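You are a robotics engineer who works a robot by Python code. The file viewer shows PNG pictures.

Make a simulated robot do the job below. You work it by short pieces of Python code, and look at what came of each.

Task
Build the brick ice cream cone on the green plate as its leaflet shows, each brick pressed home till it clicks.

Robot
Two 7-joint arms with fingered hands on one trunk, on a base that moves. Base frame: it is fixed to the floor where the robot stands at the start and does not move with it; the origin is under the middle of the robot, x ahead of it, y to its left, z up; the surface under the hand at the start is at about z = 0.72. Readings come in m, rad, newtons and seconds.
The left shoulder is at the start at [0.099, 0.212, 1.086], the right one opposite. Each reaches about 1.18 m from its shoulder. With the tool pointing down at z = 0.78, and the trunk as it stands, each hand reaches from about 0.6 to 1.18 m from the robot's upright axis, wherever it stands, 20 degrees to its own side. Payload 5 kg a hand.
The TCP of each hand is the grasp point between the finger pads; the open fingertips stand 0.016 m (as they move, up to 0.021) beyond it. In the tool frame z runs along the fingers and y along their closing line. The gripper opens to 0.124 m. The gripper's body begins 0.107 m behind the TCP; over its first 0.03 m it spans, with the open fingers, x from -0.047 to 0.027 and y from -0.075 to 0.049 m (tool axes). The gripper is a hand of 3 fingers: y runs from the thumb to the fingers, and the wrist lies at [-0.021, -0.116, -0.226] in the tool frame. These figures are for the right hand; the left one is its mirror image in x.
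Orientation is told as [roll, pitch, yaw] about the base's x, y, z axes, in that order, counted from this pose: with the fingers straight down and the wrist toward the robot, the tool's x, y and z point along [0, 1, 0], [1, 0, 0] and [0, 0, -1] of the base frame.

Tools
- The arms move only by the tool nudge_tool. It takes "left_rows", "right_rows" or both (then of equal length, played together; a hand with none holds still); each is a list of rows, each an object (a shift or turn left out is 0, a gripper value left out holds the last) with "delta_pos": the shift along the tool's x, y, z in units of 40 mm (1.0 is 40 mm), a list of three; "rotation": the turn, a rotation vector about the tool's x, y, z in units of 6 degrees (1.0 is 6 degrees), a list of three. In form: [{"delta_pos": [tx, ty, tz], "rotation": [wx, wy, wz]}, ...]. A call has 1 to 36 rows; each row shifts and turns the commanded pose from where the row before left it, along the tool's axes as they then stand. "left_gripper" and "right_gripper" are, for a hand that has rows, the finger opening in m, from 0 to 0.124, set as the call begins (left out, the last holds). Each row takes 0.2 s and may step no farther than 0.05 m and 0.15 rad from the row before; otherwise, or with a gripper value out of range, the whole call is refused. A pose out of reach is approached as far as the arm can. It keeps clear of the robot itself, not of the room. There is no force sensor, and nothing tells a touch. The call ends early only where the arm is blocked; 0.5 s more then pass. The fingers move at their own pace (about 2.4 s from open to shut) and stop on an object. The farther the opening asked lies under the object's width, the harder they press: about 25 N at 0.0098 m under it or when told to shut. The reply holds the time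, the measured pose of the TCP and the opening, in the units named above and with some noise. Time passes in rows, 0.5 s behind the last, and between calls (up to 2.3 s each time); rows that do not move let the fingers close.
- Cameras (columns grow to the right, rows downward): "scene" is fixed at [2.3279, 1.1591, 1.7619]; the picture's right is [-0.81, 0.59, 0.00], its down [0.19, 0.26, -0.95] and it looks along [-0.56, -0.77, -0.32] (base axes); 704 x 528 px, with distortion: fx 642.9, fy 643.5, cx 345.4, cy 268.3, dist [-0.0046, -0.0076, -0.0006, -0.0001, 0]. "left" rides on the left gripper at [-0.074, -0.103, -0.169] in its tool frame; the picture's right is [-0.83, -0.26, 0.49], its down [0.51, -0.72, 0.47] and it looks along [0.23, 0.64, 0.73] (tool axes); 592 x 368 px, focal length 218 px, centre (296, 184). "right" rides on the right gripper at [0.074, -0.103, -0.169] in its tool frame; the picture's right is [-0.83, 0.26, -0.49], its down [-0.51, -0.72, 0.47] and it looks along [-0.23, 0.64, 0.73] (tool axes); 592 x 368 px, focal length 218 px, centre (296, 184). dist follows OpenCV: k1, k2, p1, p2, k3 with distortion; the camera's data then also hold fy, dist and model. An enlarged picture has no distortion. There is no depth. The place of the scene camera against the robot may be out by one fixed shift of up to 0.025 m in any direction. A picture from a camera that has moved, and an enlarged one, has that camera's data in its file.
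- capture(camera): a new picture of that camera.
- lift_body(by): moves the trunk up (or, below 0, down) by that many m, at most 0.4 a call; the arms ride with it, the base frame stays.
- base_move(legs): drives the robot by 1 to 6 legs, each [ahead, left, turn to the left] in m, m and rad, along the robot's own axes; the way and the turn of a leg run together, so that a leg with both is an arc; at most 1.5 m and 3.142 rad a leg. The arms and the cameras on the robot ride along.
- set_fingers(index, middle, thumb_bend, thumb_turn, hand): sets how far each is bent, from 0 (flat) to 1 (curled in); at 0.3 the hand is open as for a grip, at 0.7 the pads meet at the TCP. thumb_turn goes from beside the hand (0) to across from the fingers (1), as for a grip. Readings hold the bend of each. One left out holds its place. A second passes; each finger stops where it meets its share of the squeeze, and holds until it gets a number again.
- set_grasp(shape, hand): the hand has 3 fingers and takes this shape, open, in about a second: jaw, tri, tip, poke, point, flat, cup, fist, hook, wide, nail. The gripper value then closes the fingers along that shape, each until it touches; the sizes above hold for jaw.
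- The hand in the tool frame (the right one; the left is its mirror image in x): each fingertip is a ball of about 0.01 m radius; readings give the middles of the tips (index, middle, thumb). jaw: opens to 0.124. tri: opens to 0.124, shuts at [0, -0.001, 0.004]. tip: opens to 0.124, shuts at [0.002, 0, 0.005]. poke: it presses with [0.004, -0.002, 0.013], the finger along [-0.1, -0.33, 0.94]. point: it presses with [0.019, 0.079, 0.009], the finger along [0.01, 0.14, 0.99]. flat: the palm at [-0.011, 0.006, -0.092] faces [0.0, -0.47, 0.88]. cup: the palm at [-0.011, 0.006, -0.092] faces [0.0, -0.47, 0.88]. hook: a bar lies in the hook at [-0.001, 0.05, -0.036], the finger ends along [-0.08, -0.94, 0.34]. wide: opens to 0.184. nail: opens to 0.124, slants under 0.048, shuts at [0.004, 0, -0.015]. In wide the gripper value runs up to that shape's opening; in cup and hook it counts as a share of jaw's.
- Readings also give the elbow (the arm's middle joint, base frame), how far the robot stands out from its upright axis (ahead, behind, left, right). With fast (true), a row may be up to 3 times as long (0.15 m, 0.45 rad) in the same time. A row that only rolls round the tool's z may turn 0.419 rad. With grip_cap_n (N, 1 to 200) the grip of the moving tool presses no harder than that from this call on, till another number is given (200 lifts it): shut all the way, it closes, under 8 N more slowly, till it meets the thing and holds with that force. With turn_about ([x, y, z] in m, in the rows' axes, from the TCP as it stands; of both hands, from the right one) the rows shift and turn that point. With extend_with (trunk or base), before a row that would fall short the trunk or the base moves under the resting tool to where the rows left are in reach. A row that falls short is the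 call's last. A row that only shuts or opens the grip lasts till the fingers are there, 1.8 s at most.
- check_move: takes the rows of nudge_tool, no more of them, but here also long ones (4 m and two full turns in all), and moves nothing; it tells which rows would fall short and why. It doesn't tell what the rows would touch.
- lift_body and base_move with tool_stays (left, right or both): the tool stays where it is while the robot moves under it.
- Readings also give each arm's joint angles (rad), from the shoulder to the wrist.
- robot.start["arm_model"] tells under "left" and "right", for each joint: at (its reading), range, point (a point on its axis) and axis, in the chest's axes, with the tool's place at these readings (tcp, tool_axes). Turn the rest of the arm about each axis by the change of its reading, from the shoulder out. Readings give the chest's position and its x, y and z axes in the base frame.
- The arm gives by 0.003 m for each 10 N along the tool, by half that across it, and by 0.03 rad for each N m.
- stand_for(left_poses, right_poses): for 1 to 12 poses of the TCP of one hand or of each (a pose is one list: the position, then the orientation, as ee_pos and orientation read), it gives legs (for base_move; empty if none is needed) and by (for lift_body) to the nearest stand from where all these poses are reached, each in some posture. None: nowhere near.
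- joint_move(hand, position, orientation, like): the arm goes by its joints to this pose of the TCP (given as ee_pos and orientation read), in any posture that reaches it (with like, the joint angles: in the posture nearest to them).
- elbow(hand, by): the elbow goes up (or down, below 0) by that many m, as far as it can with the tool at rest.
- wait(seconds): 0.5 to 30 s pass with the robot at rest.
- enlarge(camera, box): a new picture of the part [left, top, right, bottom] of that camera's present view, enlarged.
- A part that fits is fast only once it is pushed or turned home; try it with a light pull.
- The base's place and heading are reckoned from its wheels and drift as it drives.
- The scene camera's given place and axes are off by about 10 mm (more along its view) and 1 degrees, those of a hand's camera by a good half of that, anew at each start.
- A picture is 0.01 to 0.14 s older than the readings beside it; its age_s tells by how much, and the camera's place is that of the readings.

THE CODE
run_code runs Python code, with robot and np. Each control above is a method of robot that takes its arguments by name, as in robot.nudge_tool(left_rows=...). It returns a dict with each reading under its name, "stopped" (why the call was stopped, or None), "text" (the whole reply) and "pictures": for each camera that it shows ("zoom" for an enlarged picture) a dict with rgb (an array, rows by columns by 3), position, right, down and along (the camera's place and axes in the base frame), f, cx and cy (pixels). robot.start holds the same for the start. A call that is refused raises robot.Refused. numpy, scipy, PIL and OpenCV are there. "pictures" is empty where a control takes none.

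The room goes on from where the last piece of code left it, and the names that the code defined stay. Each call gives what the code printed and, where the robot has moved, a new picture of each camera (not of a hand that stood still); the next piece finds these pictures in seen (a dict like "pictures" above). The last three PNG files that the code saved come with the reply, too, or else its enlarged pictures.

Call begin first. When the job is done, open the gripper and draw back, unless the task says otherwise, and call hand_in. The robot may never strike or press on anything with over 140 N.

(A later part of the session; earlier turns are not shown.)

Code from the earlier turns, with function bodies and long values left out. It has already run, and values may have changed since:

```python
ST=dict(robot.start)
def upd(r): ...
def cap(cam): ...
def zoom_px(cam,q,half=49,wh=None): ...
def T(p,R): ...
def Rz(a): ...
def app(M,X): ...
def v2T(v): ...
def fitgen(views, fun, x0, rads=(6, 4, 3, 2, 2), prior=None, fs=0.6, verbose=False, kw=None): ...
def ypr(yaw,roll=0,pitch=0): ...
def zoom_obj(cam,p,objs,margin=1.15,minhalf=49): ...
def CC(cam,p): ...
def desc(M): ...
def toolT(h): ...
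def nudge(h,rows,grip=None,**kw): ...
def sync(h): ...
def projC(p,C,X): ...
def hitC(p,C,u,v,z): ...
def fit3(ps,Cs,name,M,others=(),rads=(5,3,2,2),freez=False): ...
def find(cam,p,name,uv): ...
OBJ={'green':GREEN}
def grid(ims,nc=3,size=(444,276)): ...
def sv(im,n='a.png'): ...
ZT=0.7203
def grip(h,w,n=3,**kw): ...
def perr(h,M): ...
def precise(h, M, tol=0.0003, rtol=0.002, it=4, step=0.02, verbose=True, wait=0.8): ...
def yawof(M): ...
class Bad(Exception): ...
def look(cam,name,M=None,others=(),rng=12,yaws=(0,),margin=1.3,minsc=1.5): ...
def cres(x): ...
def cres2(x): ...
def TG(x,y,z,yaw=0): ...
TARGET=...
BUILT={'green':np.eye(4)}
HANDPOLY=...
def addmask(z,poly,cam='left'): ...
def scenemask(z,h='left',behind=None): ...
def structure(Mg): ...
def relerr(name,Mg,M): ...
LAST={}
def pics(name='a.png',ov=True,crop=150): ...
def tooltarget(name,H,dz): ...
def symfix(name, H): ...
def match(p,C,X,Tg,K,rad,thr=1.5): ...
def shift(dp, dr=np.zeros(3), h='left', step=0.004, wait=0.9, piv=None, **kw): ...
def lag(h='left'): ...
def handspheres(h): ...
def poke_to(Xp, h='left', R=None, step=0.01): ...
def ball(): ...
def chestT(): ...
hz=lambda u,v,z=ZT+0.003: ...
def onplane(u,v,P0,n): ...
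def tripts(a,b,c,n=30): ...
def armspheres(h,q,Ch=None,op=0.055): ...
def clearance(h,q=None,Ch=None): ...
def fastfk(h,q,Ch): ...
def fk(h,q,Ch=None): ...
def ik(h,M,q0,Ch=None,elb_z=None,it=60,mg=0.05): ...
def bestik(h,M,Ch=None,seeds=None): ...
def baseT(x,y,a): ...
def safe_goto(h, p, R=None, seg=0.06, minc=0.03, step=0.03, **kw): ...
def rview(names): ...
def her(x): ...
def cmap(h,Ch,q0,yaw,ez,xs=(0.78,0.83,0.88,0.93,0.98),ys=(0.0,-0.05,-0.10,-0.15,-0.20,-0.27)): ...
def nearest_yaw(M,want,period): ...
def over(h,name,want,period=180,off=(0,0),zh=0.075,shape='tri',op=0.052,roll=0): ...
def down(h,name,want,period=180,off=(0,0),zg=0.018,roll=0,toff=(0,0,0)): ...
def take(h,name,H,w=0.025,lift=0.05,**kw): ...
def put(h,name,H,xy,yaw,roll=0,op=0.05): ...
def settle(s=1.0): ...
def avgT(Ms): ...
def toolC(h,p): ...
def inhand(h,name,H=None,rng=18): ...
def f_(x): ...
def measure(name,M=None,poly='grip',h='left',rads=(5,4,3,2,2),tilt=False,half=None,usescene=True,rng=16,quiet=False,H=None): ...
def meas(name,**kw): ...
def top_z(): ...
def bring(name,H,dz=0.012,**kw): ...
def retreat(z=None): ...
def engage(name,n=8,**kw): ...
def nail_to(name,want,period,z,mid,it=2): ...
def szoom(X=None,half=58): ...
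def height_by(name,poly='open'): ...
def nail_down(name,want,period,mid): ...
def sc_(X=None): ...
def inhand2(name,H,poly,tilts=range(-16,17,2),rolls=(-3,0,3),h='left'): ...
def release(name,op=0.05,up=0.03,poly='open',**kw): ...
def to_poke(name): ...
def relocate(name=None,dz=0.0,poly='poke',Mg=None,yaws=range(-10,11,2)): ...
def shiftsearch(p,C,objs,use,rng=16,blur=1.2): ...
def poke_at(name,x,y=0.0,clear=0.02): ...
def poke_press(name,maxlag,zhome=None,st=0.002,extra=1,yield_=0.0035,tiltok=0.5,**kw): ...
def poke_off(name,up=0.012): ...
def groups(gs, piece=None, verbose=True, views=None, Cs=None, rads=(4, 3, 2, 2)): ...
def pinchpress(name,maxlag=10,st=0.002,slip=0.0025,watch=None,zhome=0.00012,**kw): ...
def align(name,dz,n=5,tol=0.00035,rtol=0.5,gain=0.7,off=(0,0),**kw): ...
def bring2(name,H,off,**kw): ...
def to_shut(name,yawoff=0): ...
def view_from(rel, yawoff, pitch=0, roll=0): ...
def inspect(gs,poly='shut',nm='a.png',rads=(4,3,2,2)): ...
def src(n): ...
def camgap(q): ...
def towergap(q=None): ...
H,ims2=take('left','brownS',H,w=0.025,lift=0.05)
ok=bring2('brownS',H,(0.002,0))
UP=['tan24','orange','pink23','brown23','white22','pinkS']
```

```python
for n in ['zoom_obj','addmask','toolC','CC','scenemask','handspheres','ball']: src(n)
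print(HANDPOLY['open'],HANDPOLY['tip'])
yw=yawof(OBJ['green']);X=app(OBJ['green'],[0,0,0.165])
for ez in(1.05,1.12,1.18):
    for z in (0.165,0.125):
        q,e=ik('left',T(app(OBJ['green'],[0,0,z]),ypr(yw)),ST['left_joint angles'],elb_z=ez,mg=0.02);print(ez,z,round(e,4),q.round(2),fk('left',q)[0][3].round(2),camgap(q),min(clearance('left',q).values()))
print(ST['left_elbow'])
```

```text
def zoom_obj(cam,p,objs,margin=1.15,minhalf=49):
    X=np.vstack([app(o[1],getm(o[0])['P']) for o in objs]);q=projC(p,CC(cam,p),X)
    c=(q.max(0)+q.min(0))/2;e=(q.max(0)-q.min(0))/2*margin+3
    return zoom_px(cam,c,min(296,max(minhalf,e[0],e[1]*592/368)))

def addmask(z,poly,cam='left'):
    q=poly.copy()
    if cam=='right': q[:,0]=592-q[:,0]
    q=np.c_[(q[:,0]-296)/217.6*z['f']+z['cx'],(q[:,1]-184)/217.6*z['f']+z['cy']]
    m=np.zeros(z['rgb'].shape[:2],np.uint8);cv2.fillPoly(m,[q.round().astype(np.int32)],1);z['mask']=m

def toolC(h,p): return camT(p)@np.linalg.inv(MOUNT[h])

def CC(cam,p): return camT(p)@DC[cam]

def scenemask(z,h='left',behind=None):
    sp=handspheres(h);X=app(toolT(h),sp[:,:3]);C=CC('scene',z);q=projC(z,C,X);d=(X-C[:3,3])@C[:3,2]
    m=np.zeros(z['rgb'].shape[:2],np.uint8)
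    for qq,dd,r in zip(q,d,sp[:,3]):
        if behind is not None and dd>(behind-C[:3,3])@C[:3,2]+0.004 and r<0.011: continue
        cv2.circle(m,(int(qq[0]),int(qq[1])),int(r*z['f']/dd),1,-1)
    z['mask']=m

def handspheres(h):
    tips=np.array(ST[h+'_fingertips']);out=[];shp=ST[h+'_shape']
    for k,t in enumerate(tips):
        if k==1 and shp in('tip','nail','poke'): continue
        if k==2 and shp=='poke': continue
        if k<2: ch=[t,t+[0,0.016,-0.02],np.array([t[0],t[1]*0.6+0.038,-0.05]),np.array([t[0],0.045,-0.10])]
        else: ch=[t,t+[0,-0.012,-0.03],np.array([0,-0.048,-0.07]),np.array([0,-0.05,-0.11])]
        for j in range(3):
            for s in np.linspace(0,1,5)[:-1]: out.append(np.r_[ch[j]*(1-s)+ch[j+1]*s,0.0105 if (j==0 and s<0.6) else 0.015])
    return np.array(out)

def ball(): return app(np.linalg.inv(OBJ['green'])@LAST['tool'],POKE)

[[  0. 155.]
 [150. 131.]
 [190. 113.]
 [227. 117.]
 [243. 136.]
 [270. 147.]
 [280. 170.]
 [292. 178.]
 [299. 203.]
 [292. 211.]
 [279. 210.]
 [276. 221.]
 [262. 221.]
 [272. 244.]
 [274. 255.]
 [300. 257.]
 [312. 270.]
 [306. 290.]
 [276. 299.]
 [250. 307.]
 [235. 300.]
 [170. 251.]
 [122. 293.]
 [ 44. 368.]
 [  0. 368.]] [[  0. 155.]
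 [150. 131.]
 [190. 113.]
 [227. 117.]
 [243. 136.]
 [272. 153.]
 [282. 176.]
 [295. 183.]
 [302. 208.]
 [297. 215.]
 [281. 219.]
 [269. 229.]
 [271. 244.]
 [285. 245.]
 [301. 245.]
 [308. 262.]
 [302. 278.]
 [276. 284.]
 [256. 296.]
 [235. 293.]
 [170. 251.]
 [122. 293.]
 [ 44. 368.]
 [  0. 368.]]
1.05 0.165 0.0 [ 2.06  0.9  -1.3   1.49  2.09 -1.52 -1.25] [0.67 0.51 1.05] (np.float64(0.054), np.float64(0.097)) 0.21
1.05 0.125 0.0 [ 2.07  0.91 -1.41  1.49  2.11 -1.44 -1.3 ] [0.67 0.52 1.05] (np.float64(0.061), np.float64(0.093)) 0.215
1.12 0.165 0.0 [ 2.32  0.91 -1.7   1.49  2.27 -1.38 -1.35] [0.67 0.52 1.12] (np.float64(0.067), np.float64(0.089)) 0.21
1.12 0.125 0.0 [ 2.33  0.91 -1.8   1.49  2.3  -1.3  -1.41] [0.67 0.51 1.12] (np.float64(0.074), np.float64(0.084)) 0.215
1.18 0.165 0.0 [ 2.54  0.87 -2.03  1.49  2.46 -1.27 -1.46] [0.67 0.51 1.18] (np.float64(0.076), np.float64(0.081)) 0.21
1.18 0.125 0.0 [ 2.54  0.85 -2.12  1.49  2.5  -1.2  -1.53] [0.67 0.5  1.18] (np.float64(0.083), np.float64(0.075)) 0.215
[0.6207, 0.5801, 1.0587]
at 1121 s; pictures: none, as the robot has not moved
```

```python
r=upd(robot.elbow(hand='left',by=0.13));print(r['stopped'],ST['left_elbow'])
safe_goto('left',app(OBJ['green'],[0,0,0.17]),ypr(yw));print(camgap(np.array(ST['left_joint angles'])))
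precise('left',T(app(OBJ['green'],[0,0,0.15]),ypr(yw)),it=1,step=0.01,verbose=False)
def meas2(gs,poly='open',rng=16,rads=(6,4,3,2,2),quiet=False,margin=1.05):
    # plate pose, hand-camera correction and a small free motion of each group, in one fit
    Mg=OBJ['green'];p=cap('left');Tl=toolC('left',p);o=structure(Mg);z1=zoom_obj('left',p,o,margin);addmask(z1,HANDPOLY[poly]);C1=CC('left',z1)
    ps=cap('scene');z2=zoom_px('scene',projC(ps,CC('scene',ps),(Mg[:3,3]+[0,0,(top_z()-ZT)/2])[None])[0],58);scenemask(z2);C2=CC('scene',z2)
    s0,sc0,d0=shiftsearch(z2,C2,o,[0],10,blur=0.8)
    if np.abs(s0).max()>1.5:
        a=C2[:3,2];d0=d0-a*d0[2]/a[2];Mg=T(d0,np.eye(3))@Mg;o=structure(Mg)
    s,sc,d=shiftsearch(z1,C1,o,range(len(o)),rng);piv=T(Mg[:3,3]+[0,0,0.09],np.eye(3));pivi=np.linalg.inv(piv)
    def parts(x):
        Mg2=T(Mg[:3,3]+[x[0],x[1],0],Rz(x[2])@Mg[:3,:3]);D=piv@v2T(x[3:9])@pivi;B={}
        for n,M in BUILT.items():
            k=[i for i,g in enumerate(gs) if n in g]
            if k: c=T(BUILT[gs[k[0]][0]][:3,3],np.eye(3));M=c@v2T(x[9+6*k[0]:15+6*k[0]])@np.linalg.inv(c)@M
            B[n]=M
        return Mg2,D,B
    def fun(x):
        Mg2,D,B=parts(x);o=[(n,Mg2@M,True) for n,M in B.items()];return [D@C1,C2],[o,o],None
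    sg=np.r_[0.003,0.003,0.03,[0.0015]*3,[0.006]*3,([0.002]*3+[0.05]*3)*len(gs)];x0=np.zeros(len(sg));x0[3:6]=-d
    x,info=fitgen([z1,z2],fun,x0,rads,prior=lambda x:x/sg*0.7);Mg2,D,B=parts(x);OBJ['green']=Mg2
    LAST.update(z1=z1,z2=z2,C1=D@C1,C2=C2,objs=[(n,Mg2@M) for n,M in B.items()],tool=D@Tl,B=B,sc=(sc,sc))
    tp=np.array([app(np.linalg.inv(Mg2)@D@Tl,t) for t in ST['left_fingertips']]);LAST['tips']=tp
    if not quiet:
        print('plate',(Mg2[:2,3]*1000).round(1),round(yawof(Mg2),2),'lag',lag(),'sc %.1f'%sc,'tips',(tp*1000).round(1).tolist(),'op',ST['left_opening'])
        for g in gs:
            n=g[0];dp,dr=relerr(n,Mg2,Mg2@B[n]);print('     ',n,(dp*1000).round(2),np.degrees(dr).round(2))
    return B
B=meas2([['pinkS'],['brownS']],rng=24);pics()
```

```text
None [0.6133, 0.571, 1.1901]
left at [0.9047 0.1211 0.8863] min clearance 0.208 elbow [0.6651, 0.5186, 1.1256] q [ 2.34  0.92 -1.73  1.5   2.29 -1.36 -1.36]
(np.float64(0.068), np.float64(0.088))
plate [908.  122.1] -121.97 lag [-0.4  2.6  3.5] sc 2.8 tips [[31.3, -0.2, 145.5], [-8.2, 12.8, 207.8], [-38.5, 0.3, 147.4]] op 0.0504
      pinkS [-0.09  0.18  2.96] [-0.12  1.67 -0.  ]
      brownS [0.61 0.09 3.21] [ 0.05 -1.58 -0.21]
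at 1129 s; pictures: scene, left, a.png
```

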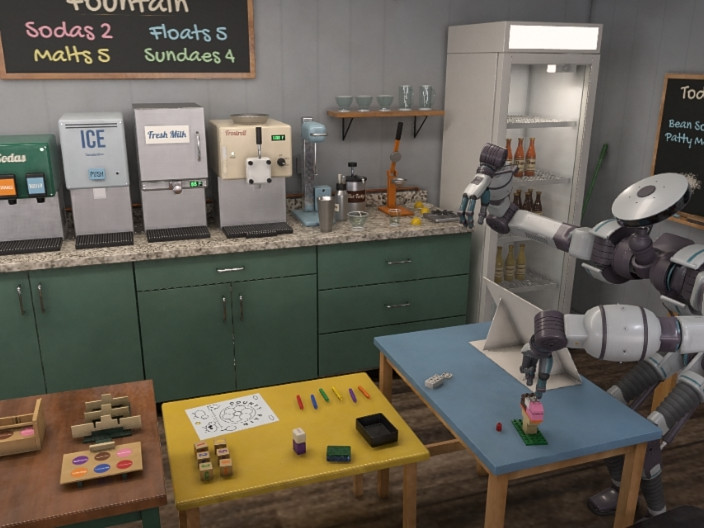

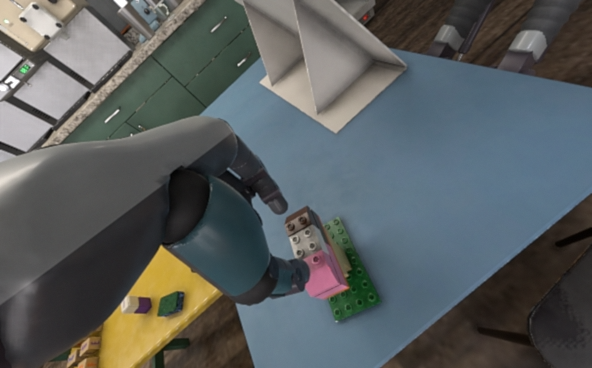

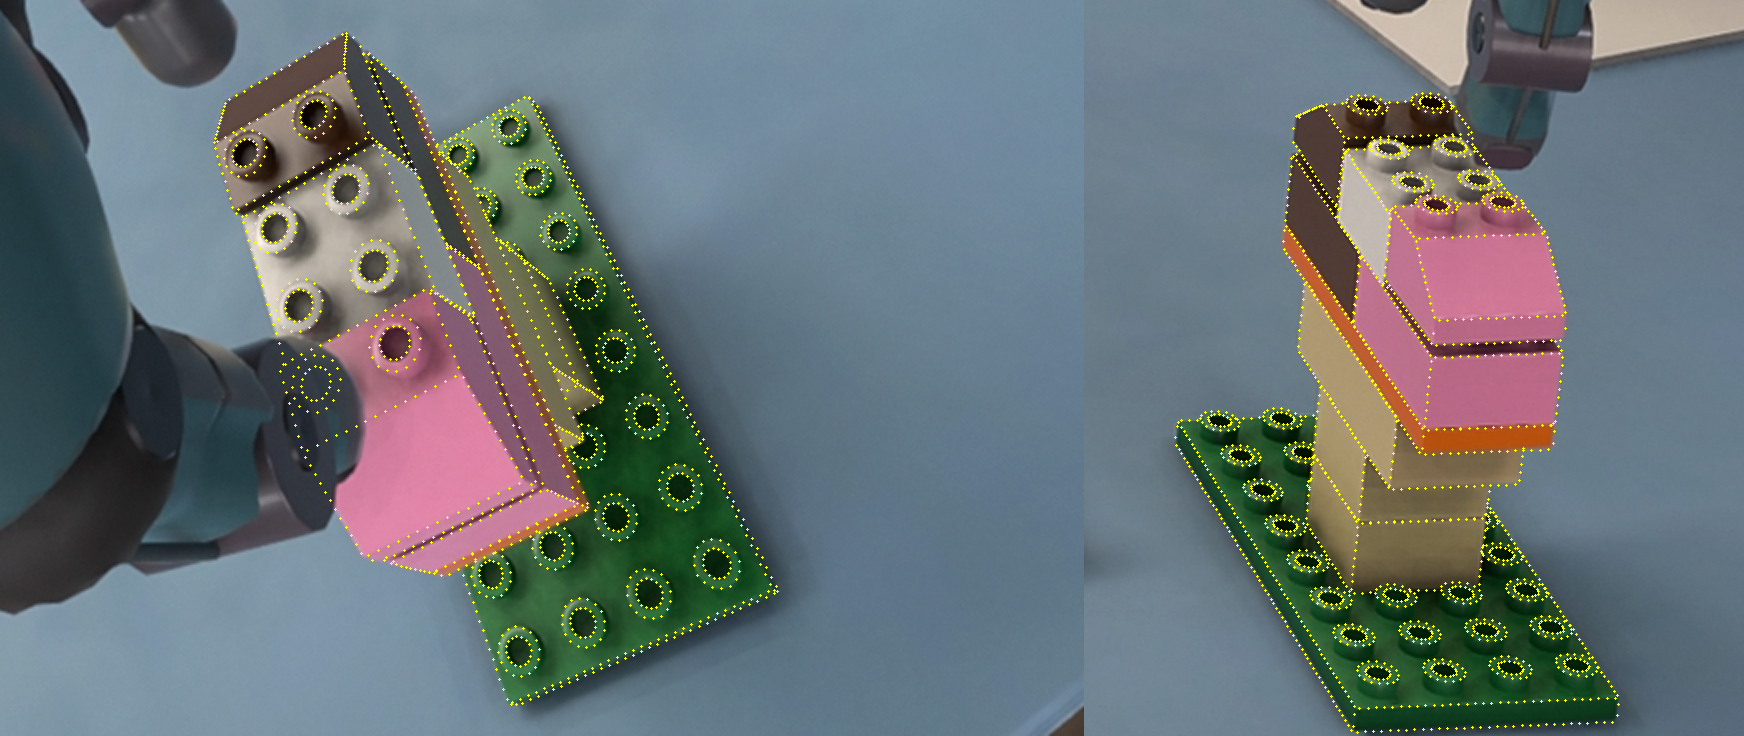

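```python
TB=np.array([0.0026,0,0])   # tip readings against the camera's frame, from the earlier grips
def tipgo(z,n=3,level=True,X=0.0):
    for i in range(n):
        tp=LAST['tips'][[0,2]]+TB;mid=tp.mean(0);d=tp[0]-tp[1]
        e=np.array([X,0,z])-mid;dr=np.array([0,np.arctan2(d[2]-0.0002,d[0]),-np.arctan2(d[1],d[0])])
        if np.abs(e[:2]).max()<0.0007 and abs(e[2])<0.0015 and np.degrees(np.abs(dr).max())<0.7: break
        shift(e*[0.8,0.8,1],dr*0.9,step=0.005,piv=app(OBJ['green'],mid));meas2([['pinkS'],['brownS']])
tipgo(0.127);pics(ov=False)
```

```text
plate [908.  122.1] -121.98 lag [-1.   3.8  3.8] sc 2.7 tips [[32.4, 0.5, 126.5], [-8.6, 13.3, 187.8], [-37.4, 0.4, 126.7]] op 0.0504
      pinkS [-0.12  0.16  2.99] [-0.01  1.53  0.11]
      brownS [0.68 0.17 3.22] [ 0.12 -1.61  0.14]
at 1131 s; pictures: scene, left, a.png
```

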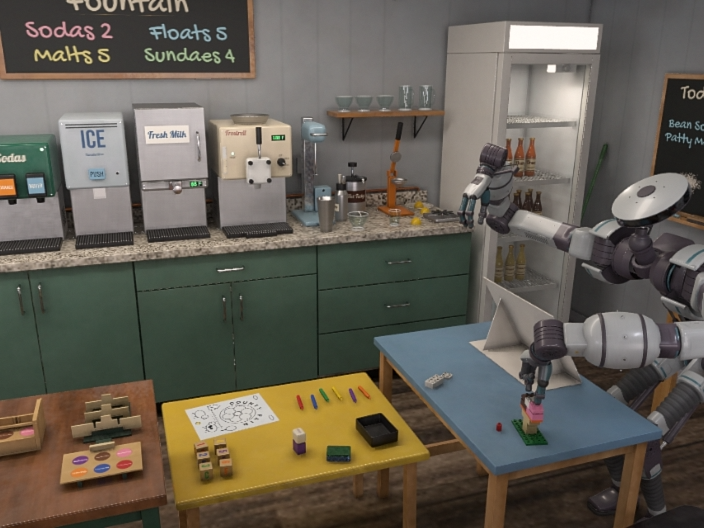

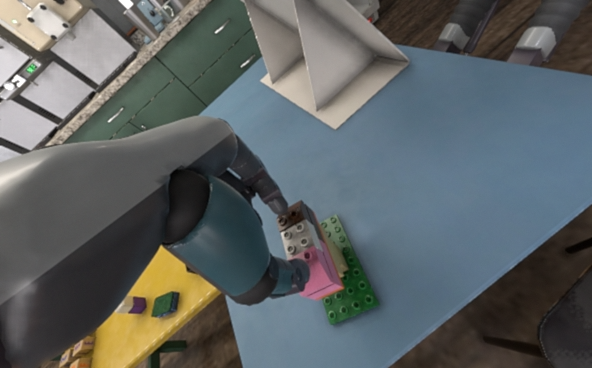

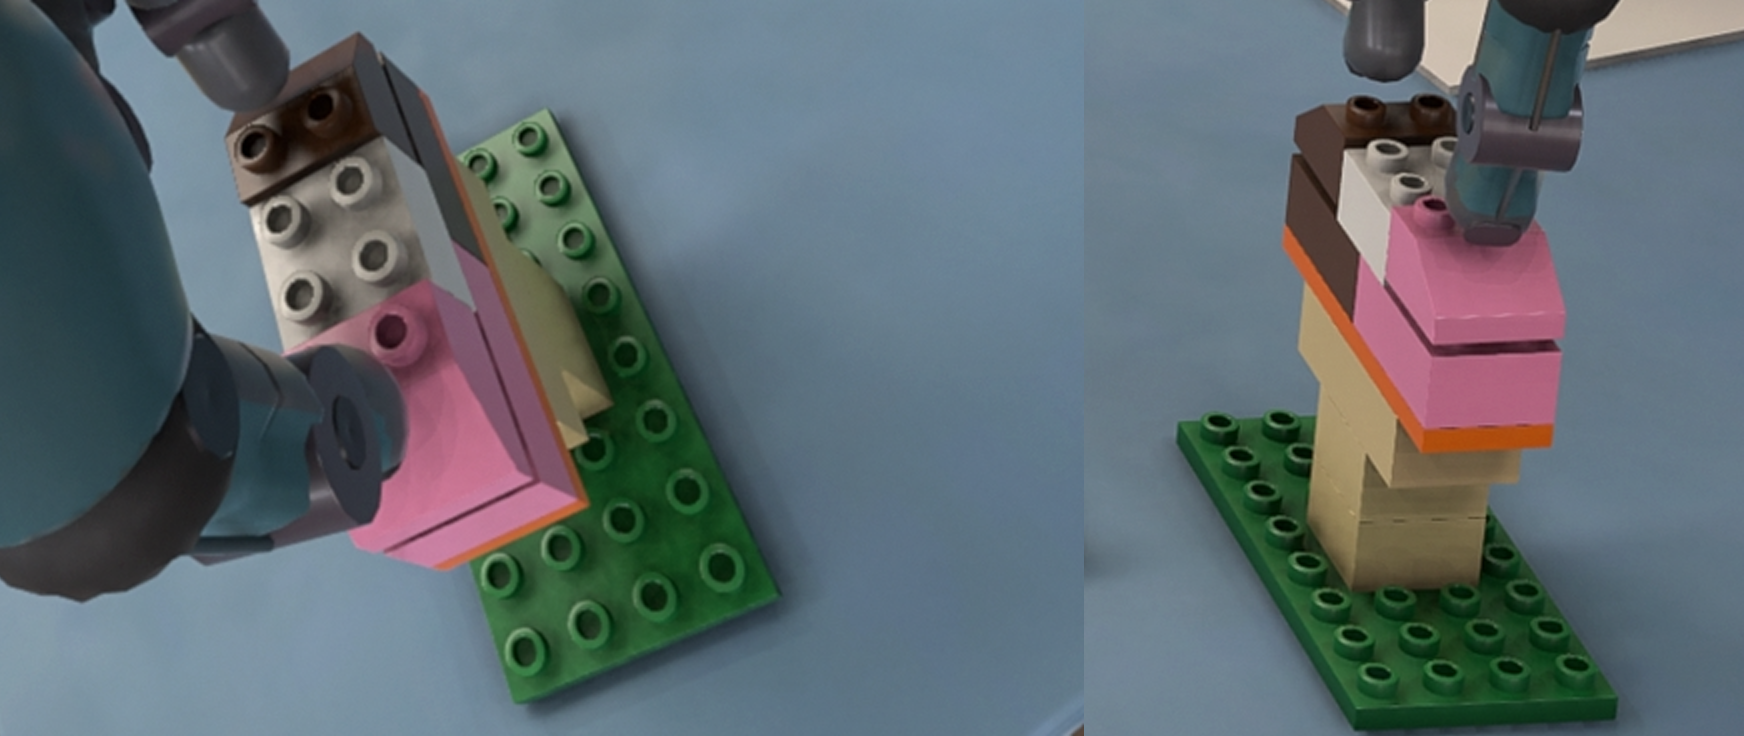

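```python
t0=np.array(ST['left_fingertips'])
GS=[['pinkS'],['brownS'],['tan24','orange','pink23','brown23','white22']]
def pstep(d,dx=0,dy=0):
    shift([dx,dy,-d],step=0.001,wait=0.5);B=meas2(GS);dt=np.array(ST['left_fingertips'])-t0;print('      tips moved',(dt[[0,2]]*1000).round(1).tolist());return B,dt
for d in (0.003,0.002,0.002,0.002,0.002):
    B,dt=pstep(d)
    if lag()[2]<-1.5 or np.abs(dt[[0,2]]).max()>0.004: break
pics(ov=False)
```

```text
plate [908.1 122.2] -121.97 lag [-0.7  3.1  4.3] sc 2.7 tips [[32.7, 0.5, 123.0], [-8.3, 13.2, 184.4], [-37.2, 0.4, 123.4]] op 0.0504
      pinkS [0.09 0.09 3.06] [-0.17  1.46  0.06]
      brownS [0.69 0.17 3.24] [ 0.16 -1.26  0.29]
      tan24 [ 0.1  -0.07  0.19] [-0.06  0.06  0.  ]
      tips moved [[0.0, 0.0, 0.0], [0.0, 0.0, 0.0]]
plate [908.1 122.2] -121.97 lag [-0.5  3.1  3.4] sc 2.7 tips [[32.6, 0.4, 121.6], [-8.4, 13.2, 182.9], [-37.3, 0.3, 121.9]] op 0.0504
      pinkS [0.07 0.1  3.03] [-0.13  1.63  0.08]
      brownS [0.7  0.17 3.21] [ 0.15 -1.18  0.1 ]
      tan24 [ 0.09 -0.08  0.2 ] [-0.07  0.05  0.01]
      tips moved [[0.0, 0.0, 0.0], [0.0, 0.0, 0.0]]
plate [908.1 122.2] -121.97 lag [-2.6  3.5  3.4] sc 2.7 tips [[33.4, 0.3, 120.4], [-7.5, 13.0, 181.8], [-37.3, 0.6, 119.4]] op 0.0488
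      pinkS [0.02 0.12 3.05] [-0.14  1.6   0.06]
      brownS [0.58 0.15 3.3 ] [ 0.11 -1.23  0.05]
      tan24 [ 0.06 -0.06  0.22] [-0.05  0.04  0.  ]
      tips moved [[0.0, 0.0, 0.0], [0.5, -0.9, 1.4]]
plate [908.1 122.2] -121.97 lag [-1.9  2.7  1.7] sc 2.6 tips [[33.4, 0.3, 119.2], [-7.5, 13.1, 180.6], [-37.3, 0.6, 119.0]] op 0.0508
      pinkS [0.11 0.1  3.03] [-0.14  1.61  0.1 ]
      brownS [0.71 0.15 3.18] [ 0.21 -1.12 -0.05]
      tan24 [ 0.1  -0.08  0.2 ] [-0.06  0.08  0.01]
      tips moved [[0.0, 0.0, 0.0], [0.4, -0.8, 0.5]]
plate [908.1 122.2] -121.96 lag [-1.8  2.7  0.2] sc 2.7 tips [[33.4, 0.5, 120.2], [-7.4, 13.0, 180.1], [-37.7, 0.8, 118.2]] op 0.0514
      pinkS [0.07 0.09 2.97] [-0.1   1.58  0.11]
      brownS [0.6  0.11 3.2 ] [ 0.24 -1.15 -0.01]
      tan24 [ 0.1  -0.09  0.15] [-0.04  0.04 -0.  ]
      tips moved [[0.1, 0.1, -1.6], [0.6, -1.2, 0.9]]
at 1137 s; pictures: scene, left, a.png
```

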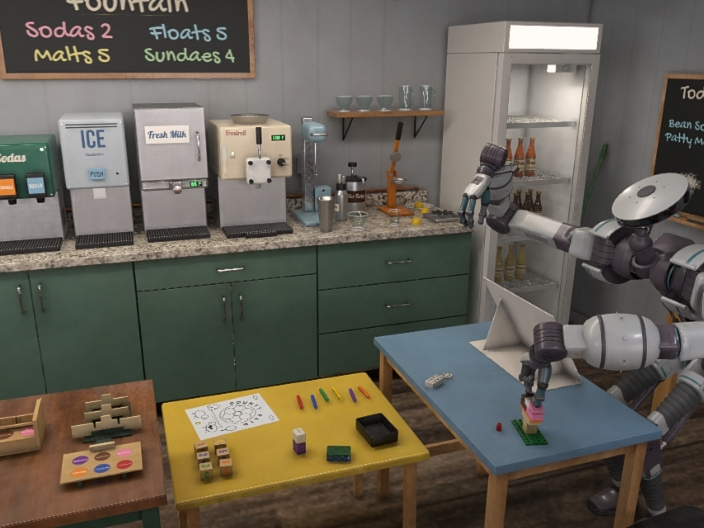

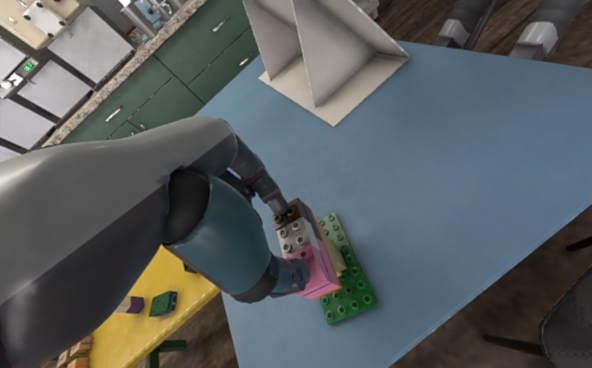

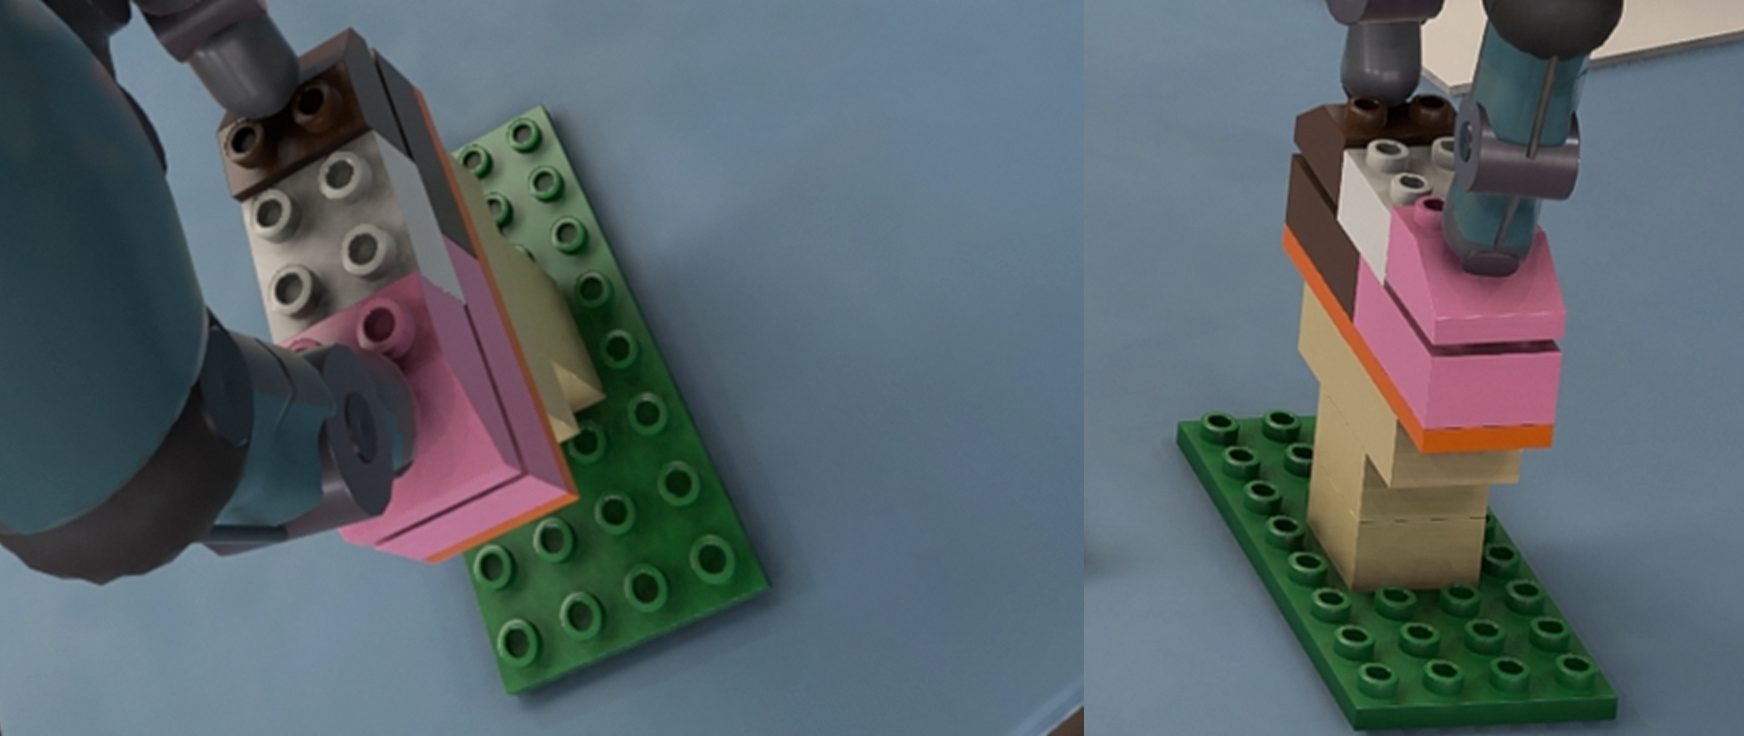

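```python
def state(B):
    Mg=OBJ['green'];return {n:relerr(n,Mg,Mg@B[n]) for n in('pinkS','brownS','tan24')}
for i in range(4):
    B,dt=pstep(0.002);s=state(B)
    if lag()[2]<-12 or np.abs(dt[[0,2]]).max()>0.005 or np.degrees(np.abs(s['tan24'][1]).max())>0.6: break
pics(ov=False)
```

```text
plate [908.1 122.2] -121.96 lag [-1.5  2.8 -1. ] sc 2.8 tips [[34.1, 0.4, 118.1], [-7.7, 12.9, 179.8], [-37.4, -0.2, 118.7]] op 0.0496
      pinkS [0.17 0.08 3.05] [-0.21  1.64  0.04]
      brownS [0.73 0.15 3.09] [ 0.01 -1.53  0.09]
      tan24 [ 0.12 -0.07  0.19] [-0.05  0.11 -0.01]
      tips moved [[0.1, 0.8, 0.4], [-0.4, -0.8, 0.0]]
plate [908.1 122.2] -121.96 lag [-1.6  2.8 -3. ] sc 2.7 tips [[34.2, 0.4, 118.0], [-7.5, 12.8, 179.9], [-37.5, -0.1, 117.3]] op 0.0485
      pinkS [0.1  0.11 2.99] [-0.19  1.6   0.05]
      brownS [0.73 0.17 3.07] [-0.01 -1.58  0.07]
      tan24 [ 0.1  -0.07  0.17] [-0.07  0.08 -0.01]
      tips moved [[0.1, 0.8, 0.4], [-0.3, -1.1, 1.5]]
plate [908.1 122.1] -121.96 lag [-1.6  3.3 -5.6] sc 2.7 tips [[33.4, 0.3, 118.1], [-7.4, 12.8, 179.1], [-37.5, -0.1, 116.5]] op 0.0519
      pinkS [0.04 0.15 2.69] [-0.43  1.69  0.1 ]
      brownS [0.65 0.2  3.07] [-0.1  -1.74  0.17]
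      tan24 [ 0.07 -0.04  0.2 ] [-0.06  0.04 -0.01]
      tips moved [[-0.2, 0.1, -0.6], [-0.3, -1.1, 1.5]]
plate [908.1 122.1] -121.96 lag [-1.8  3.2 -7.3] sc 2.7 tips [[34.3, 0.7, 118.2], [-7.4, 12.8, 178.8], [-37.3, 0.5, 117.3]] op 0.0505
      pinkS [0.19 0.12 2.68] [-0.45  1.77  0.08]
      brownS [0.74 0.19 2.73] [-0.45 -1.43  0.23]
      tan24 [ 0.13 -0.06  0.16] [-0.06  0.15 -0.01]
      tips moved [[0.2, 0.7, -0.8], [0.2, -1.1, 0.3]]
at 1142 s; pictures: scene, a.png
```

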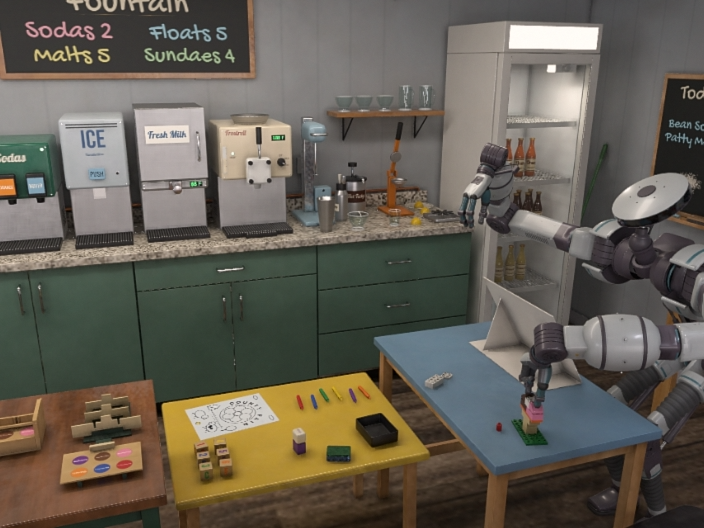

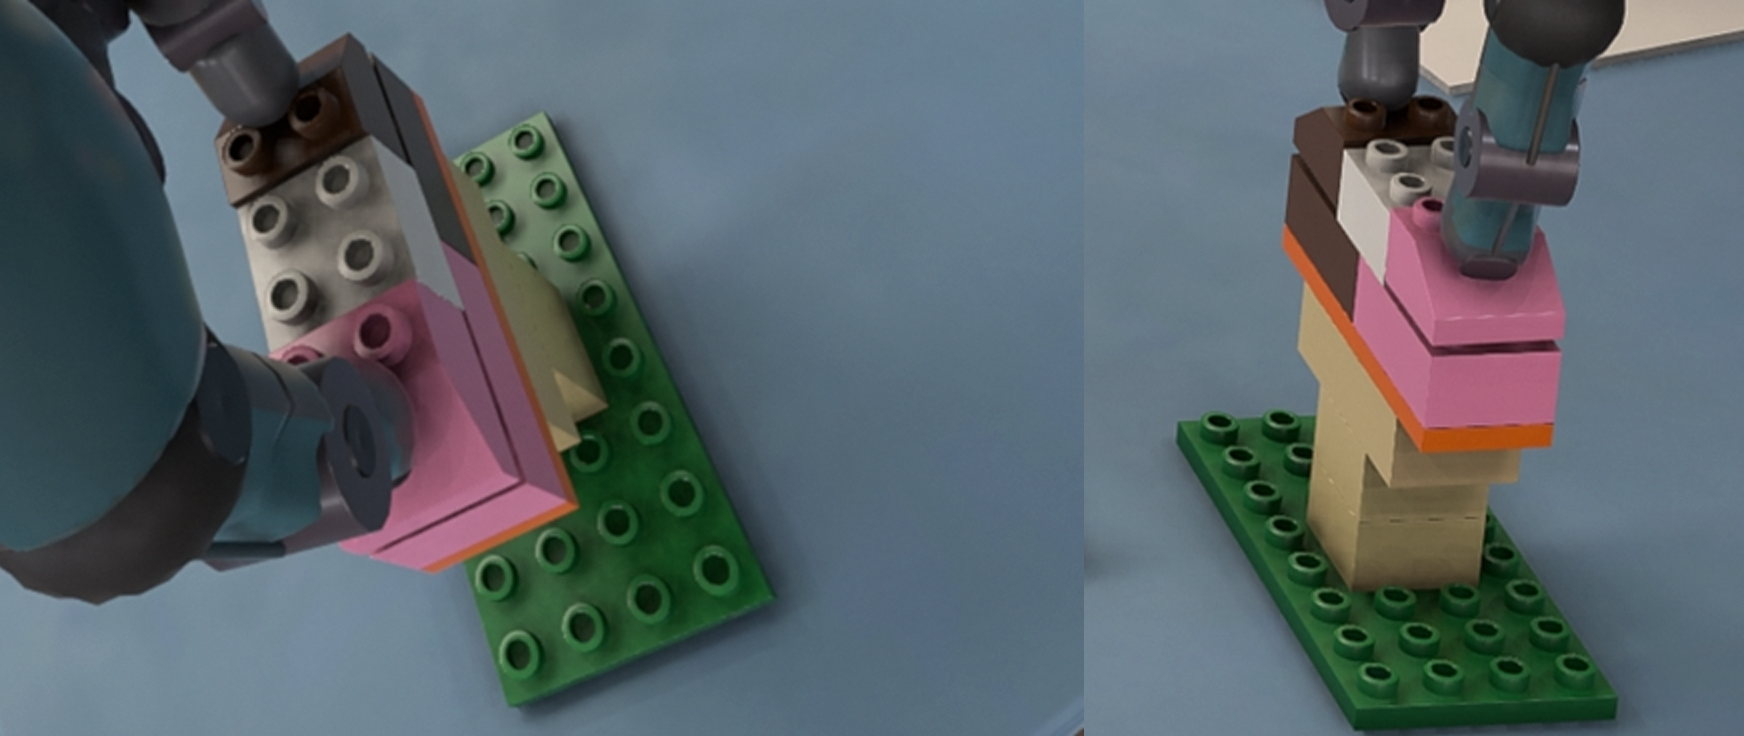

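```python
def bestdz(name,cands):
    out=[]
    for M in cands:
        o=[(n,(OBJ['green']@M if n==name else m)) for n,m in LAST['objs']];k=[i for i,(n,_) in enumerate(o) if n==name]
        out.append(shiftsearch(LAST['z1'],LAST['C1'],o,k,1)[1]+shiftsearch(LAST['z2'],LAST['C2'],o,k,1)[1])
    return out
def track(B):
    ch=False
    for n in('pinkS','brownS'):
        c=[B[n]]+[T([0,0,dz],np.eye(3))@TARGET[n] for dz in(0,0.001,0.002)];s=bestdz(n,c);k=int(np.argmax(s));BUILT[n]=c[k]
        if k and s[k]>s[0]+0.2: ch=True
    return meas2(GS) if ch else B
for i in range(4):
    B,dt=pstep(0.002);B=track(B);s=state(B)
    if lag()[2]<-15 or np.abs(dt[[0,2]]).max()>0.005 or np.degrees(np.abs(s['tan24'][1]).max())>0.6: break
pics(ov=False)
```

```text
plate [908.1 122.1] -121.97 lag [-3.6  4.4 -6.1] sc 2.6 tips [[33.8, 0.5, 117.1], [-7.4, 13.4, 177.4], [-36.7, 1.0, 115.0]] op 0.0527
      pinkS [-0.6   0.39  1.72] [-0.72  2.95  0.61]
      brownS [0.37 0.34 2.53] [-0.86 -1.38  0.51]
      tan24 [-0.06 -0.02  0.29] [-0.18  0.11 -0.01]
      tips moved [[-0.5, 0.3, -1.0], [0.2, -0.5, 1.3]]
plate [908.1 122.1] -121.95 lag [-3.2  2.8 -8.5] sc 2.6 tips [[34.0, 1.1, 114.5], [-7.5, 13.4, 176.2], [-37.4, 0.3, 113.7]] op 0.0518
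      pinkS [-0.53  0.45  0.8 ] [0.3  2.63 0.64]
      brownS [0.21 0.5  0.8 ] [-1.28 -1.31  0.72]
      tan24 [-0.06 -0.01  0.29] [-0.17  0.05 -0.04]
      tips moved [[0.0, 0.6, 0.3], [-0.5, -1.0, 1.4]]
plate [908.1 122. ] -121.94 lag [-2.1  3.3 -9.1] sc 2.6 tips [[34.1, 1.1, 114.2], [-7.5, 13.3, 175.9], [-37.9, 0.6, 114.5]] op 0.0528
      pinkS [0.21 0.35 0.39] [ 0.42  1.19 -0.15]
      brownS [0.25 0.49 0.69] [-1.02 -1.21  0.79]
      tan24 [-0.02 -0.02  0.22] [-0.15  0.07 -0.06]
      tips moved [[0.0, 0.6, 0.3], [-0.2, -1.5, 0.2]]
plate [908.1 122. ] -121.95 lag [ -2.3   3.5 -11.2] sc 2.5 tips [[34.2, 1.1, 114.2], [-7.2, 13.2, 176.0], [-37.2, 0.8, 114.0]] op 0.0519
      pinkS [-0.47  0.54  0.61] [0.86 2.4  0.57]
      brownS [0.19 0.55 0.63] [-0.82 -1.13  0.75]
      tan24 [-0.03  0.02  0.28] [-0.17  0.03 -0.06]
      tips moved [[0.0, 0.6, 0.3], [0.1, -1.0, 1.0]]
at 1148 s; pictures: scene, a.png
```

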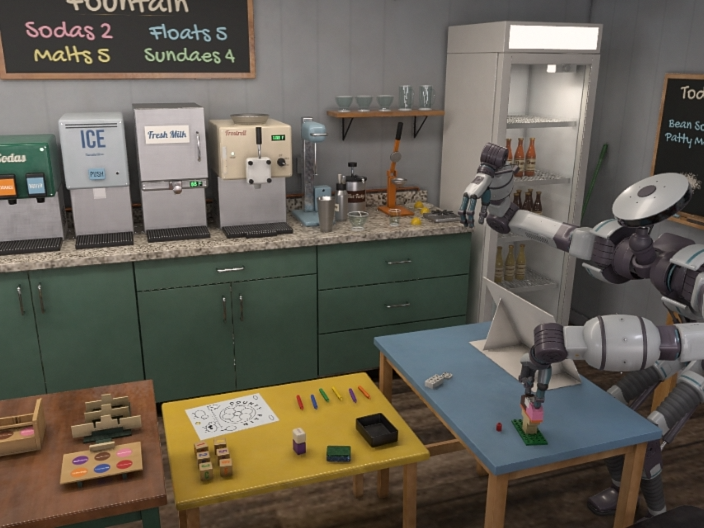

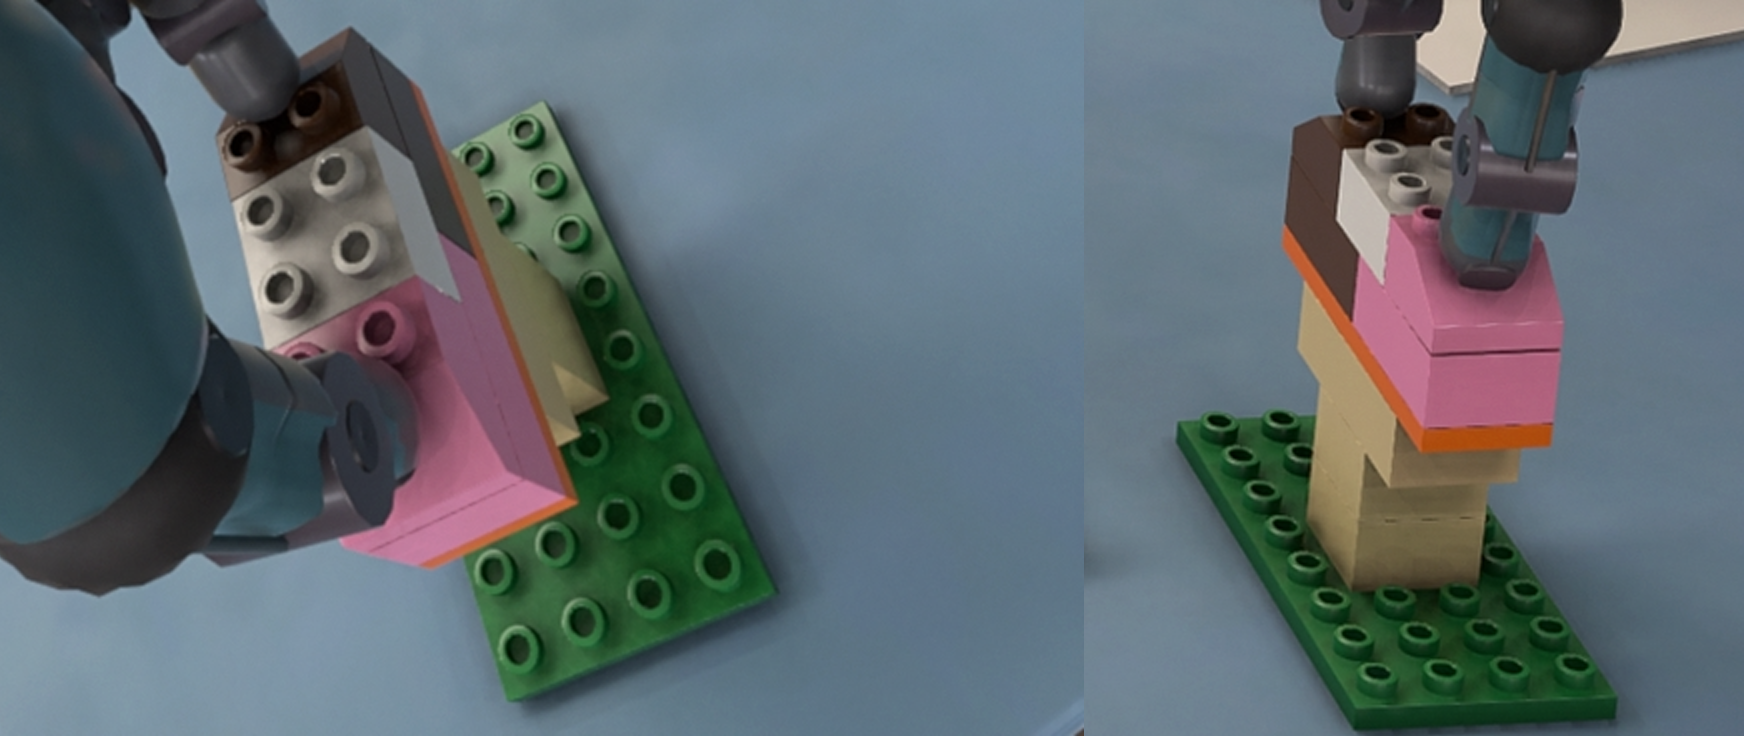

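```python
for i in range(3):
    B,dt=pstep(0.002,dy=-0.0005);B=track(B);s=state(B)
    if lag()[2]<-16 or np.abs(dt[[0,2]]).max()>0.005 or np.degrees(np.abs(s['tan24'][1]).max())>0.6: break
pics(ov=False)
```

```text
plate [908.1 122. ] -121.96 lag [ -2.    3.3 -13. ] sc 2.5 tips [[34.0, 0.7, 113.9], [-7.4, 12.8, 175.8], [-37.4, 0.5, 113.7]] op 0.0511
      pinkS [-0.48  0.48  0.58] [0.76 2.56 0.55]
      brownS [0.15 0.6  0.27] [ 0.25 -0.66  0.76]
      tan24 [ 0.01 -0.02  0.24] [-0.22  0.01 -0.04]
      tips moved [[0.0, 0.6, 0.3], [0.1, -1.0, 1.0]]
plate [908.  121.9] -121.97 lag [ -2.6   2.5 -16.2] sc 2.5 tips [[34.0, 0.5, 113.9], [-7.5, 12.3, 175.7], [-37.5, 0.1, 113.6]] op 0.051
      pinkS [-0.38  0.43  0.53] [0.88 2.24 0.63]
      brownS [0.05 0.53 0.25] [ 0.41 -0.56  0.78]
      tan24 [-0.01 -0.01  0.25] [-0.11 -0.01 -0.04]
      tips moved [[0.0, 0.6, 0.3], [0.1, -1.0, 1.0]]
at 1151 s; pictures: scene, a.png
```

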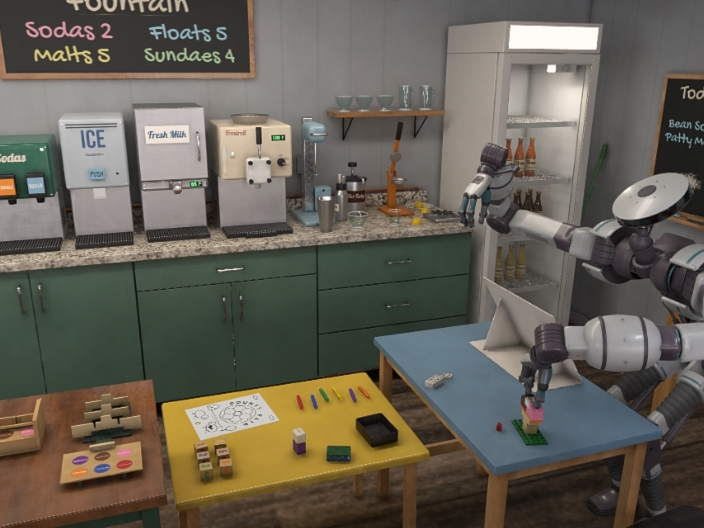

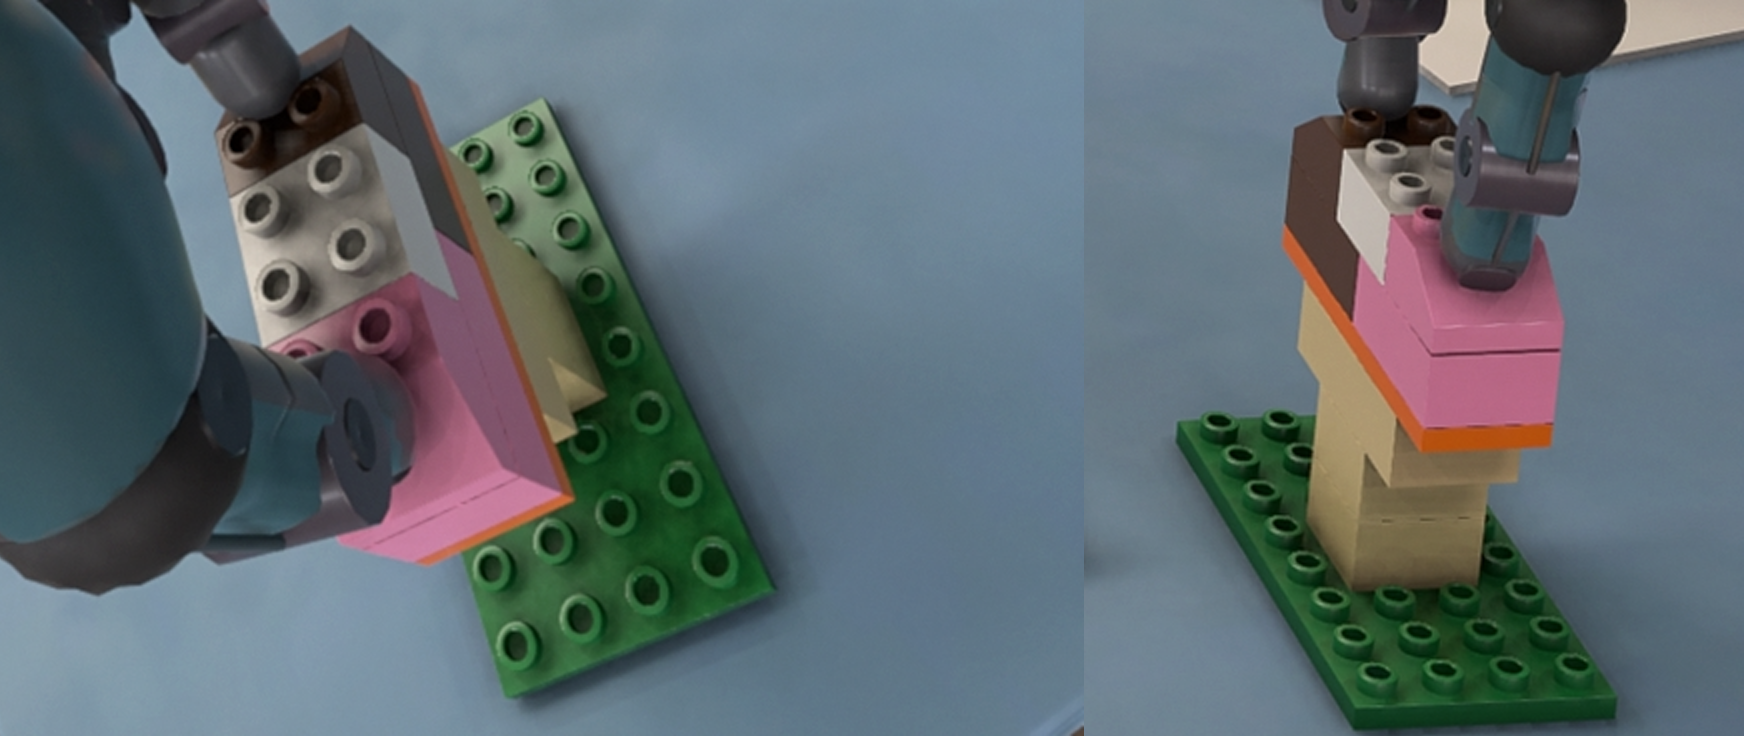

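```python
grip('left',0.054,4);settle(0.5);B=meas2(GS);B=track(B);print((np.array(ST['left_fingertips'])-t0)[[0,2]]*1000);pics(ov=False)
```

```text
plate [908.  121.9] -121.99 lag [ -2.3   2.5 -16. ] sc 2.6 tips [[34.3, -0.0, 114.6], [-7.7, 12.3, 175.6], [-39.0, -0.5, 114.1]] op 0.0517
      pinkS [0.61 0.01 0.12] [-0.18 -0.83 -0.56]
      brownS [0.08 0.56 0.16] [ 0.36 -0.29  0.97]
      tan24 [-0.09 -0.02  0.25] [-0.09  0.18  0.02]
[[-0.4  1.2 -0.5]
 [-0.5 -2.3  0.3]]
at 1152 s; pictures: scene, a.png
```

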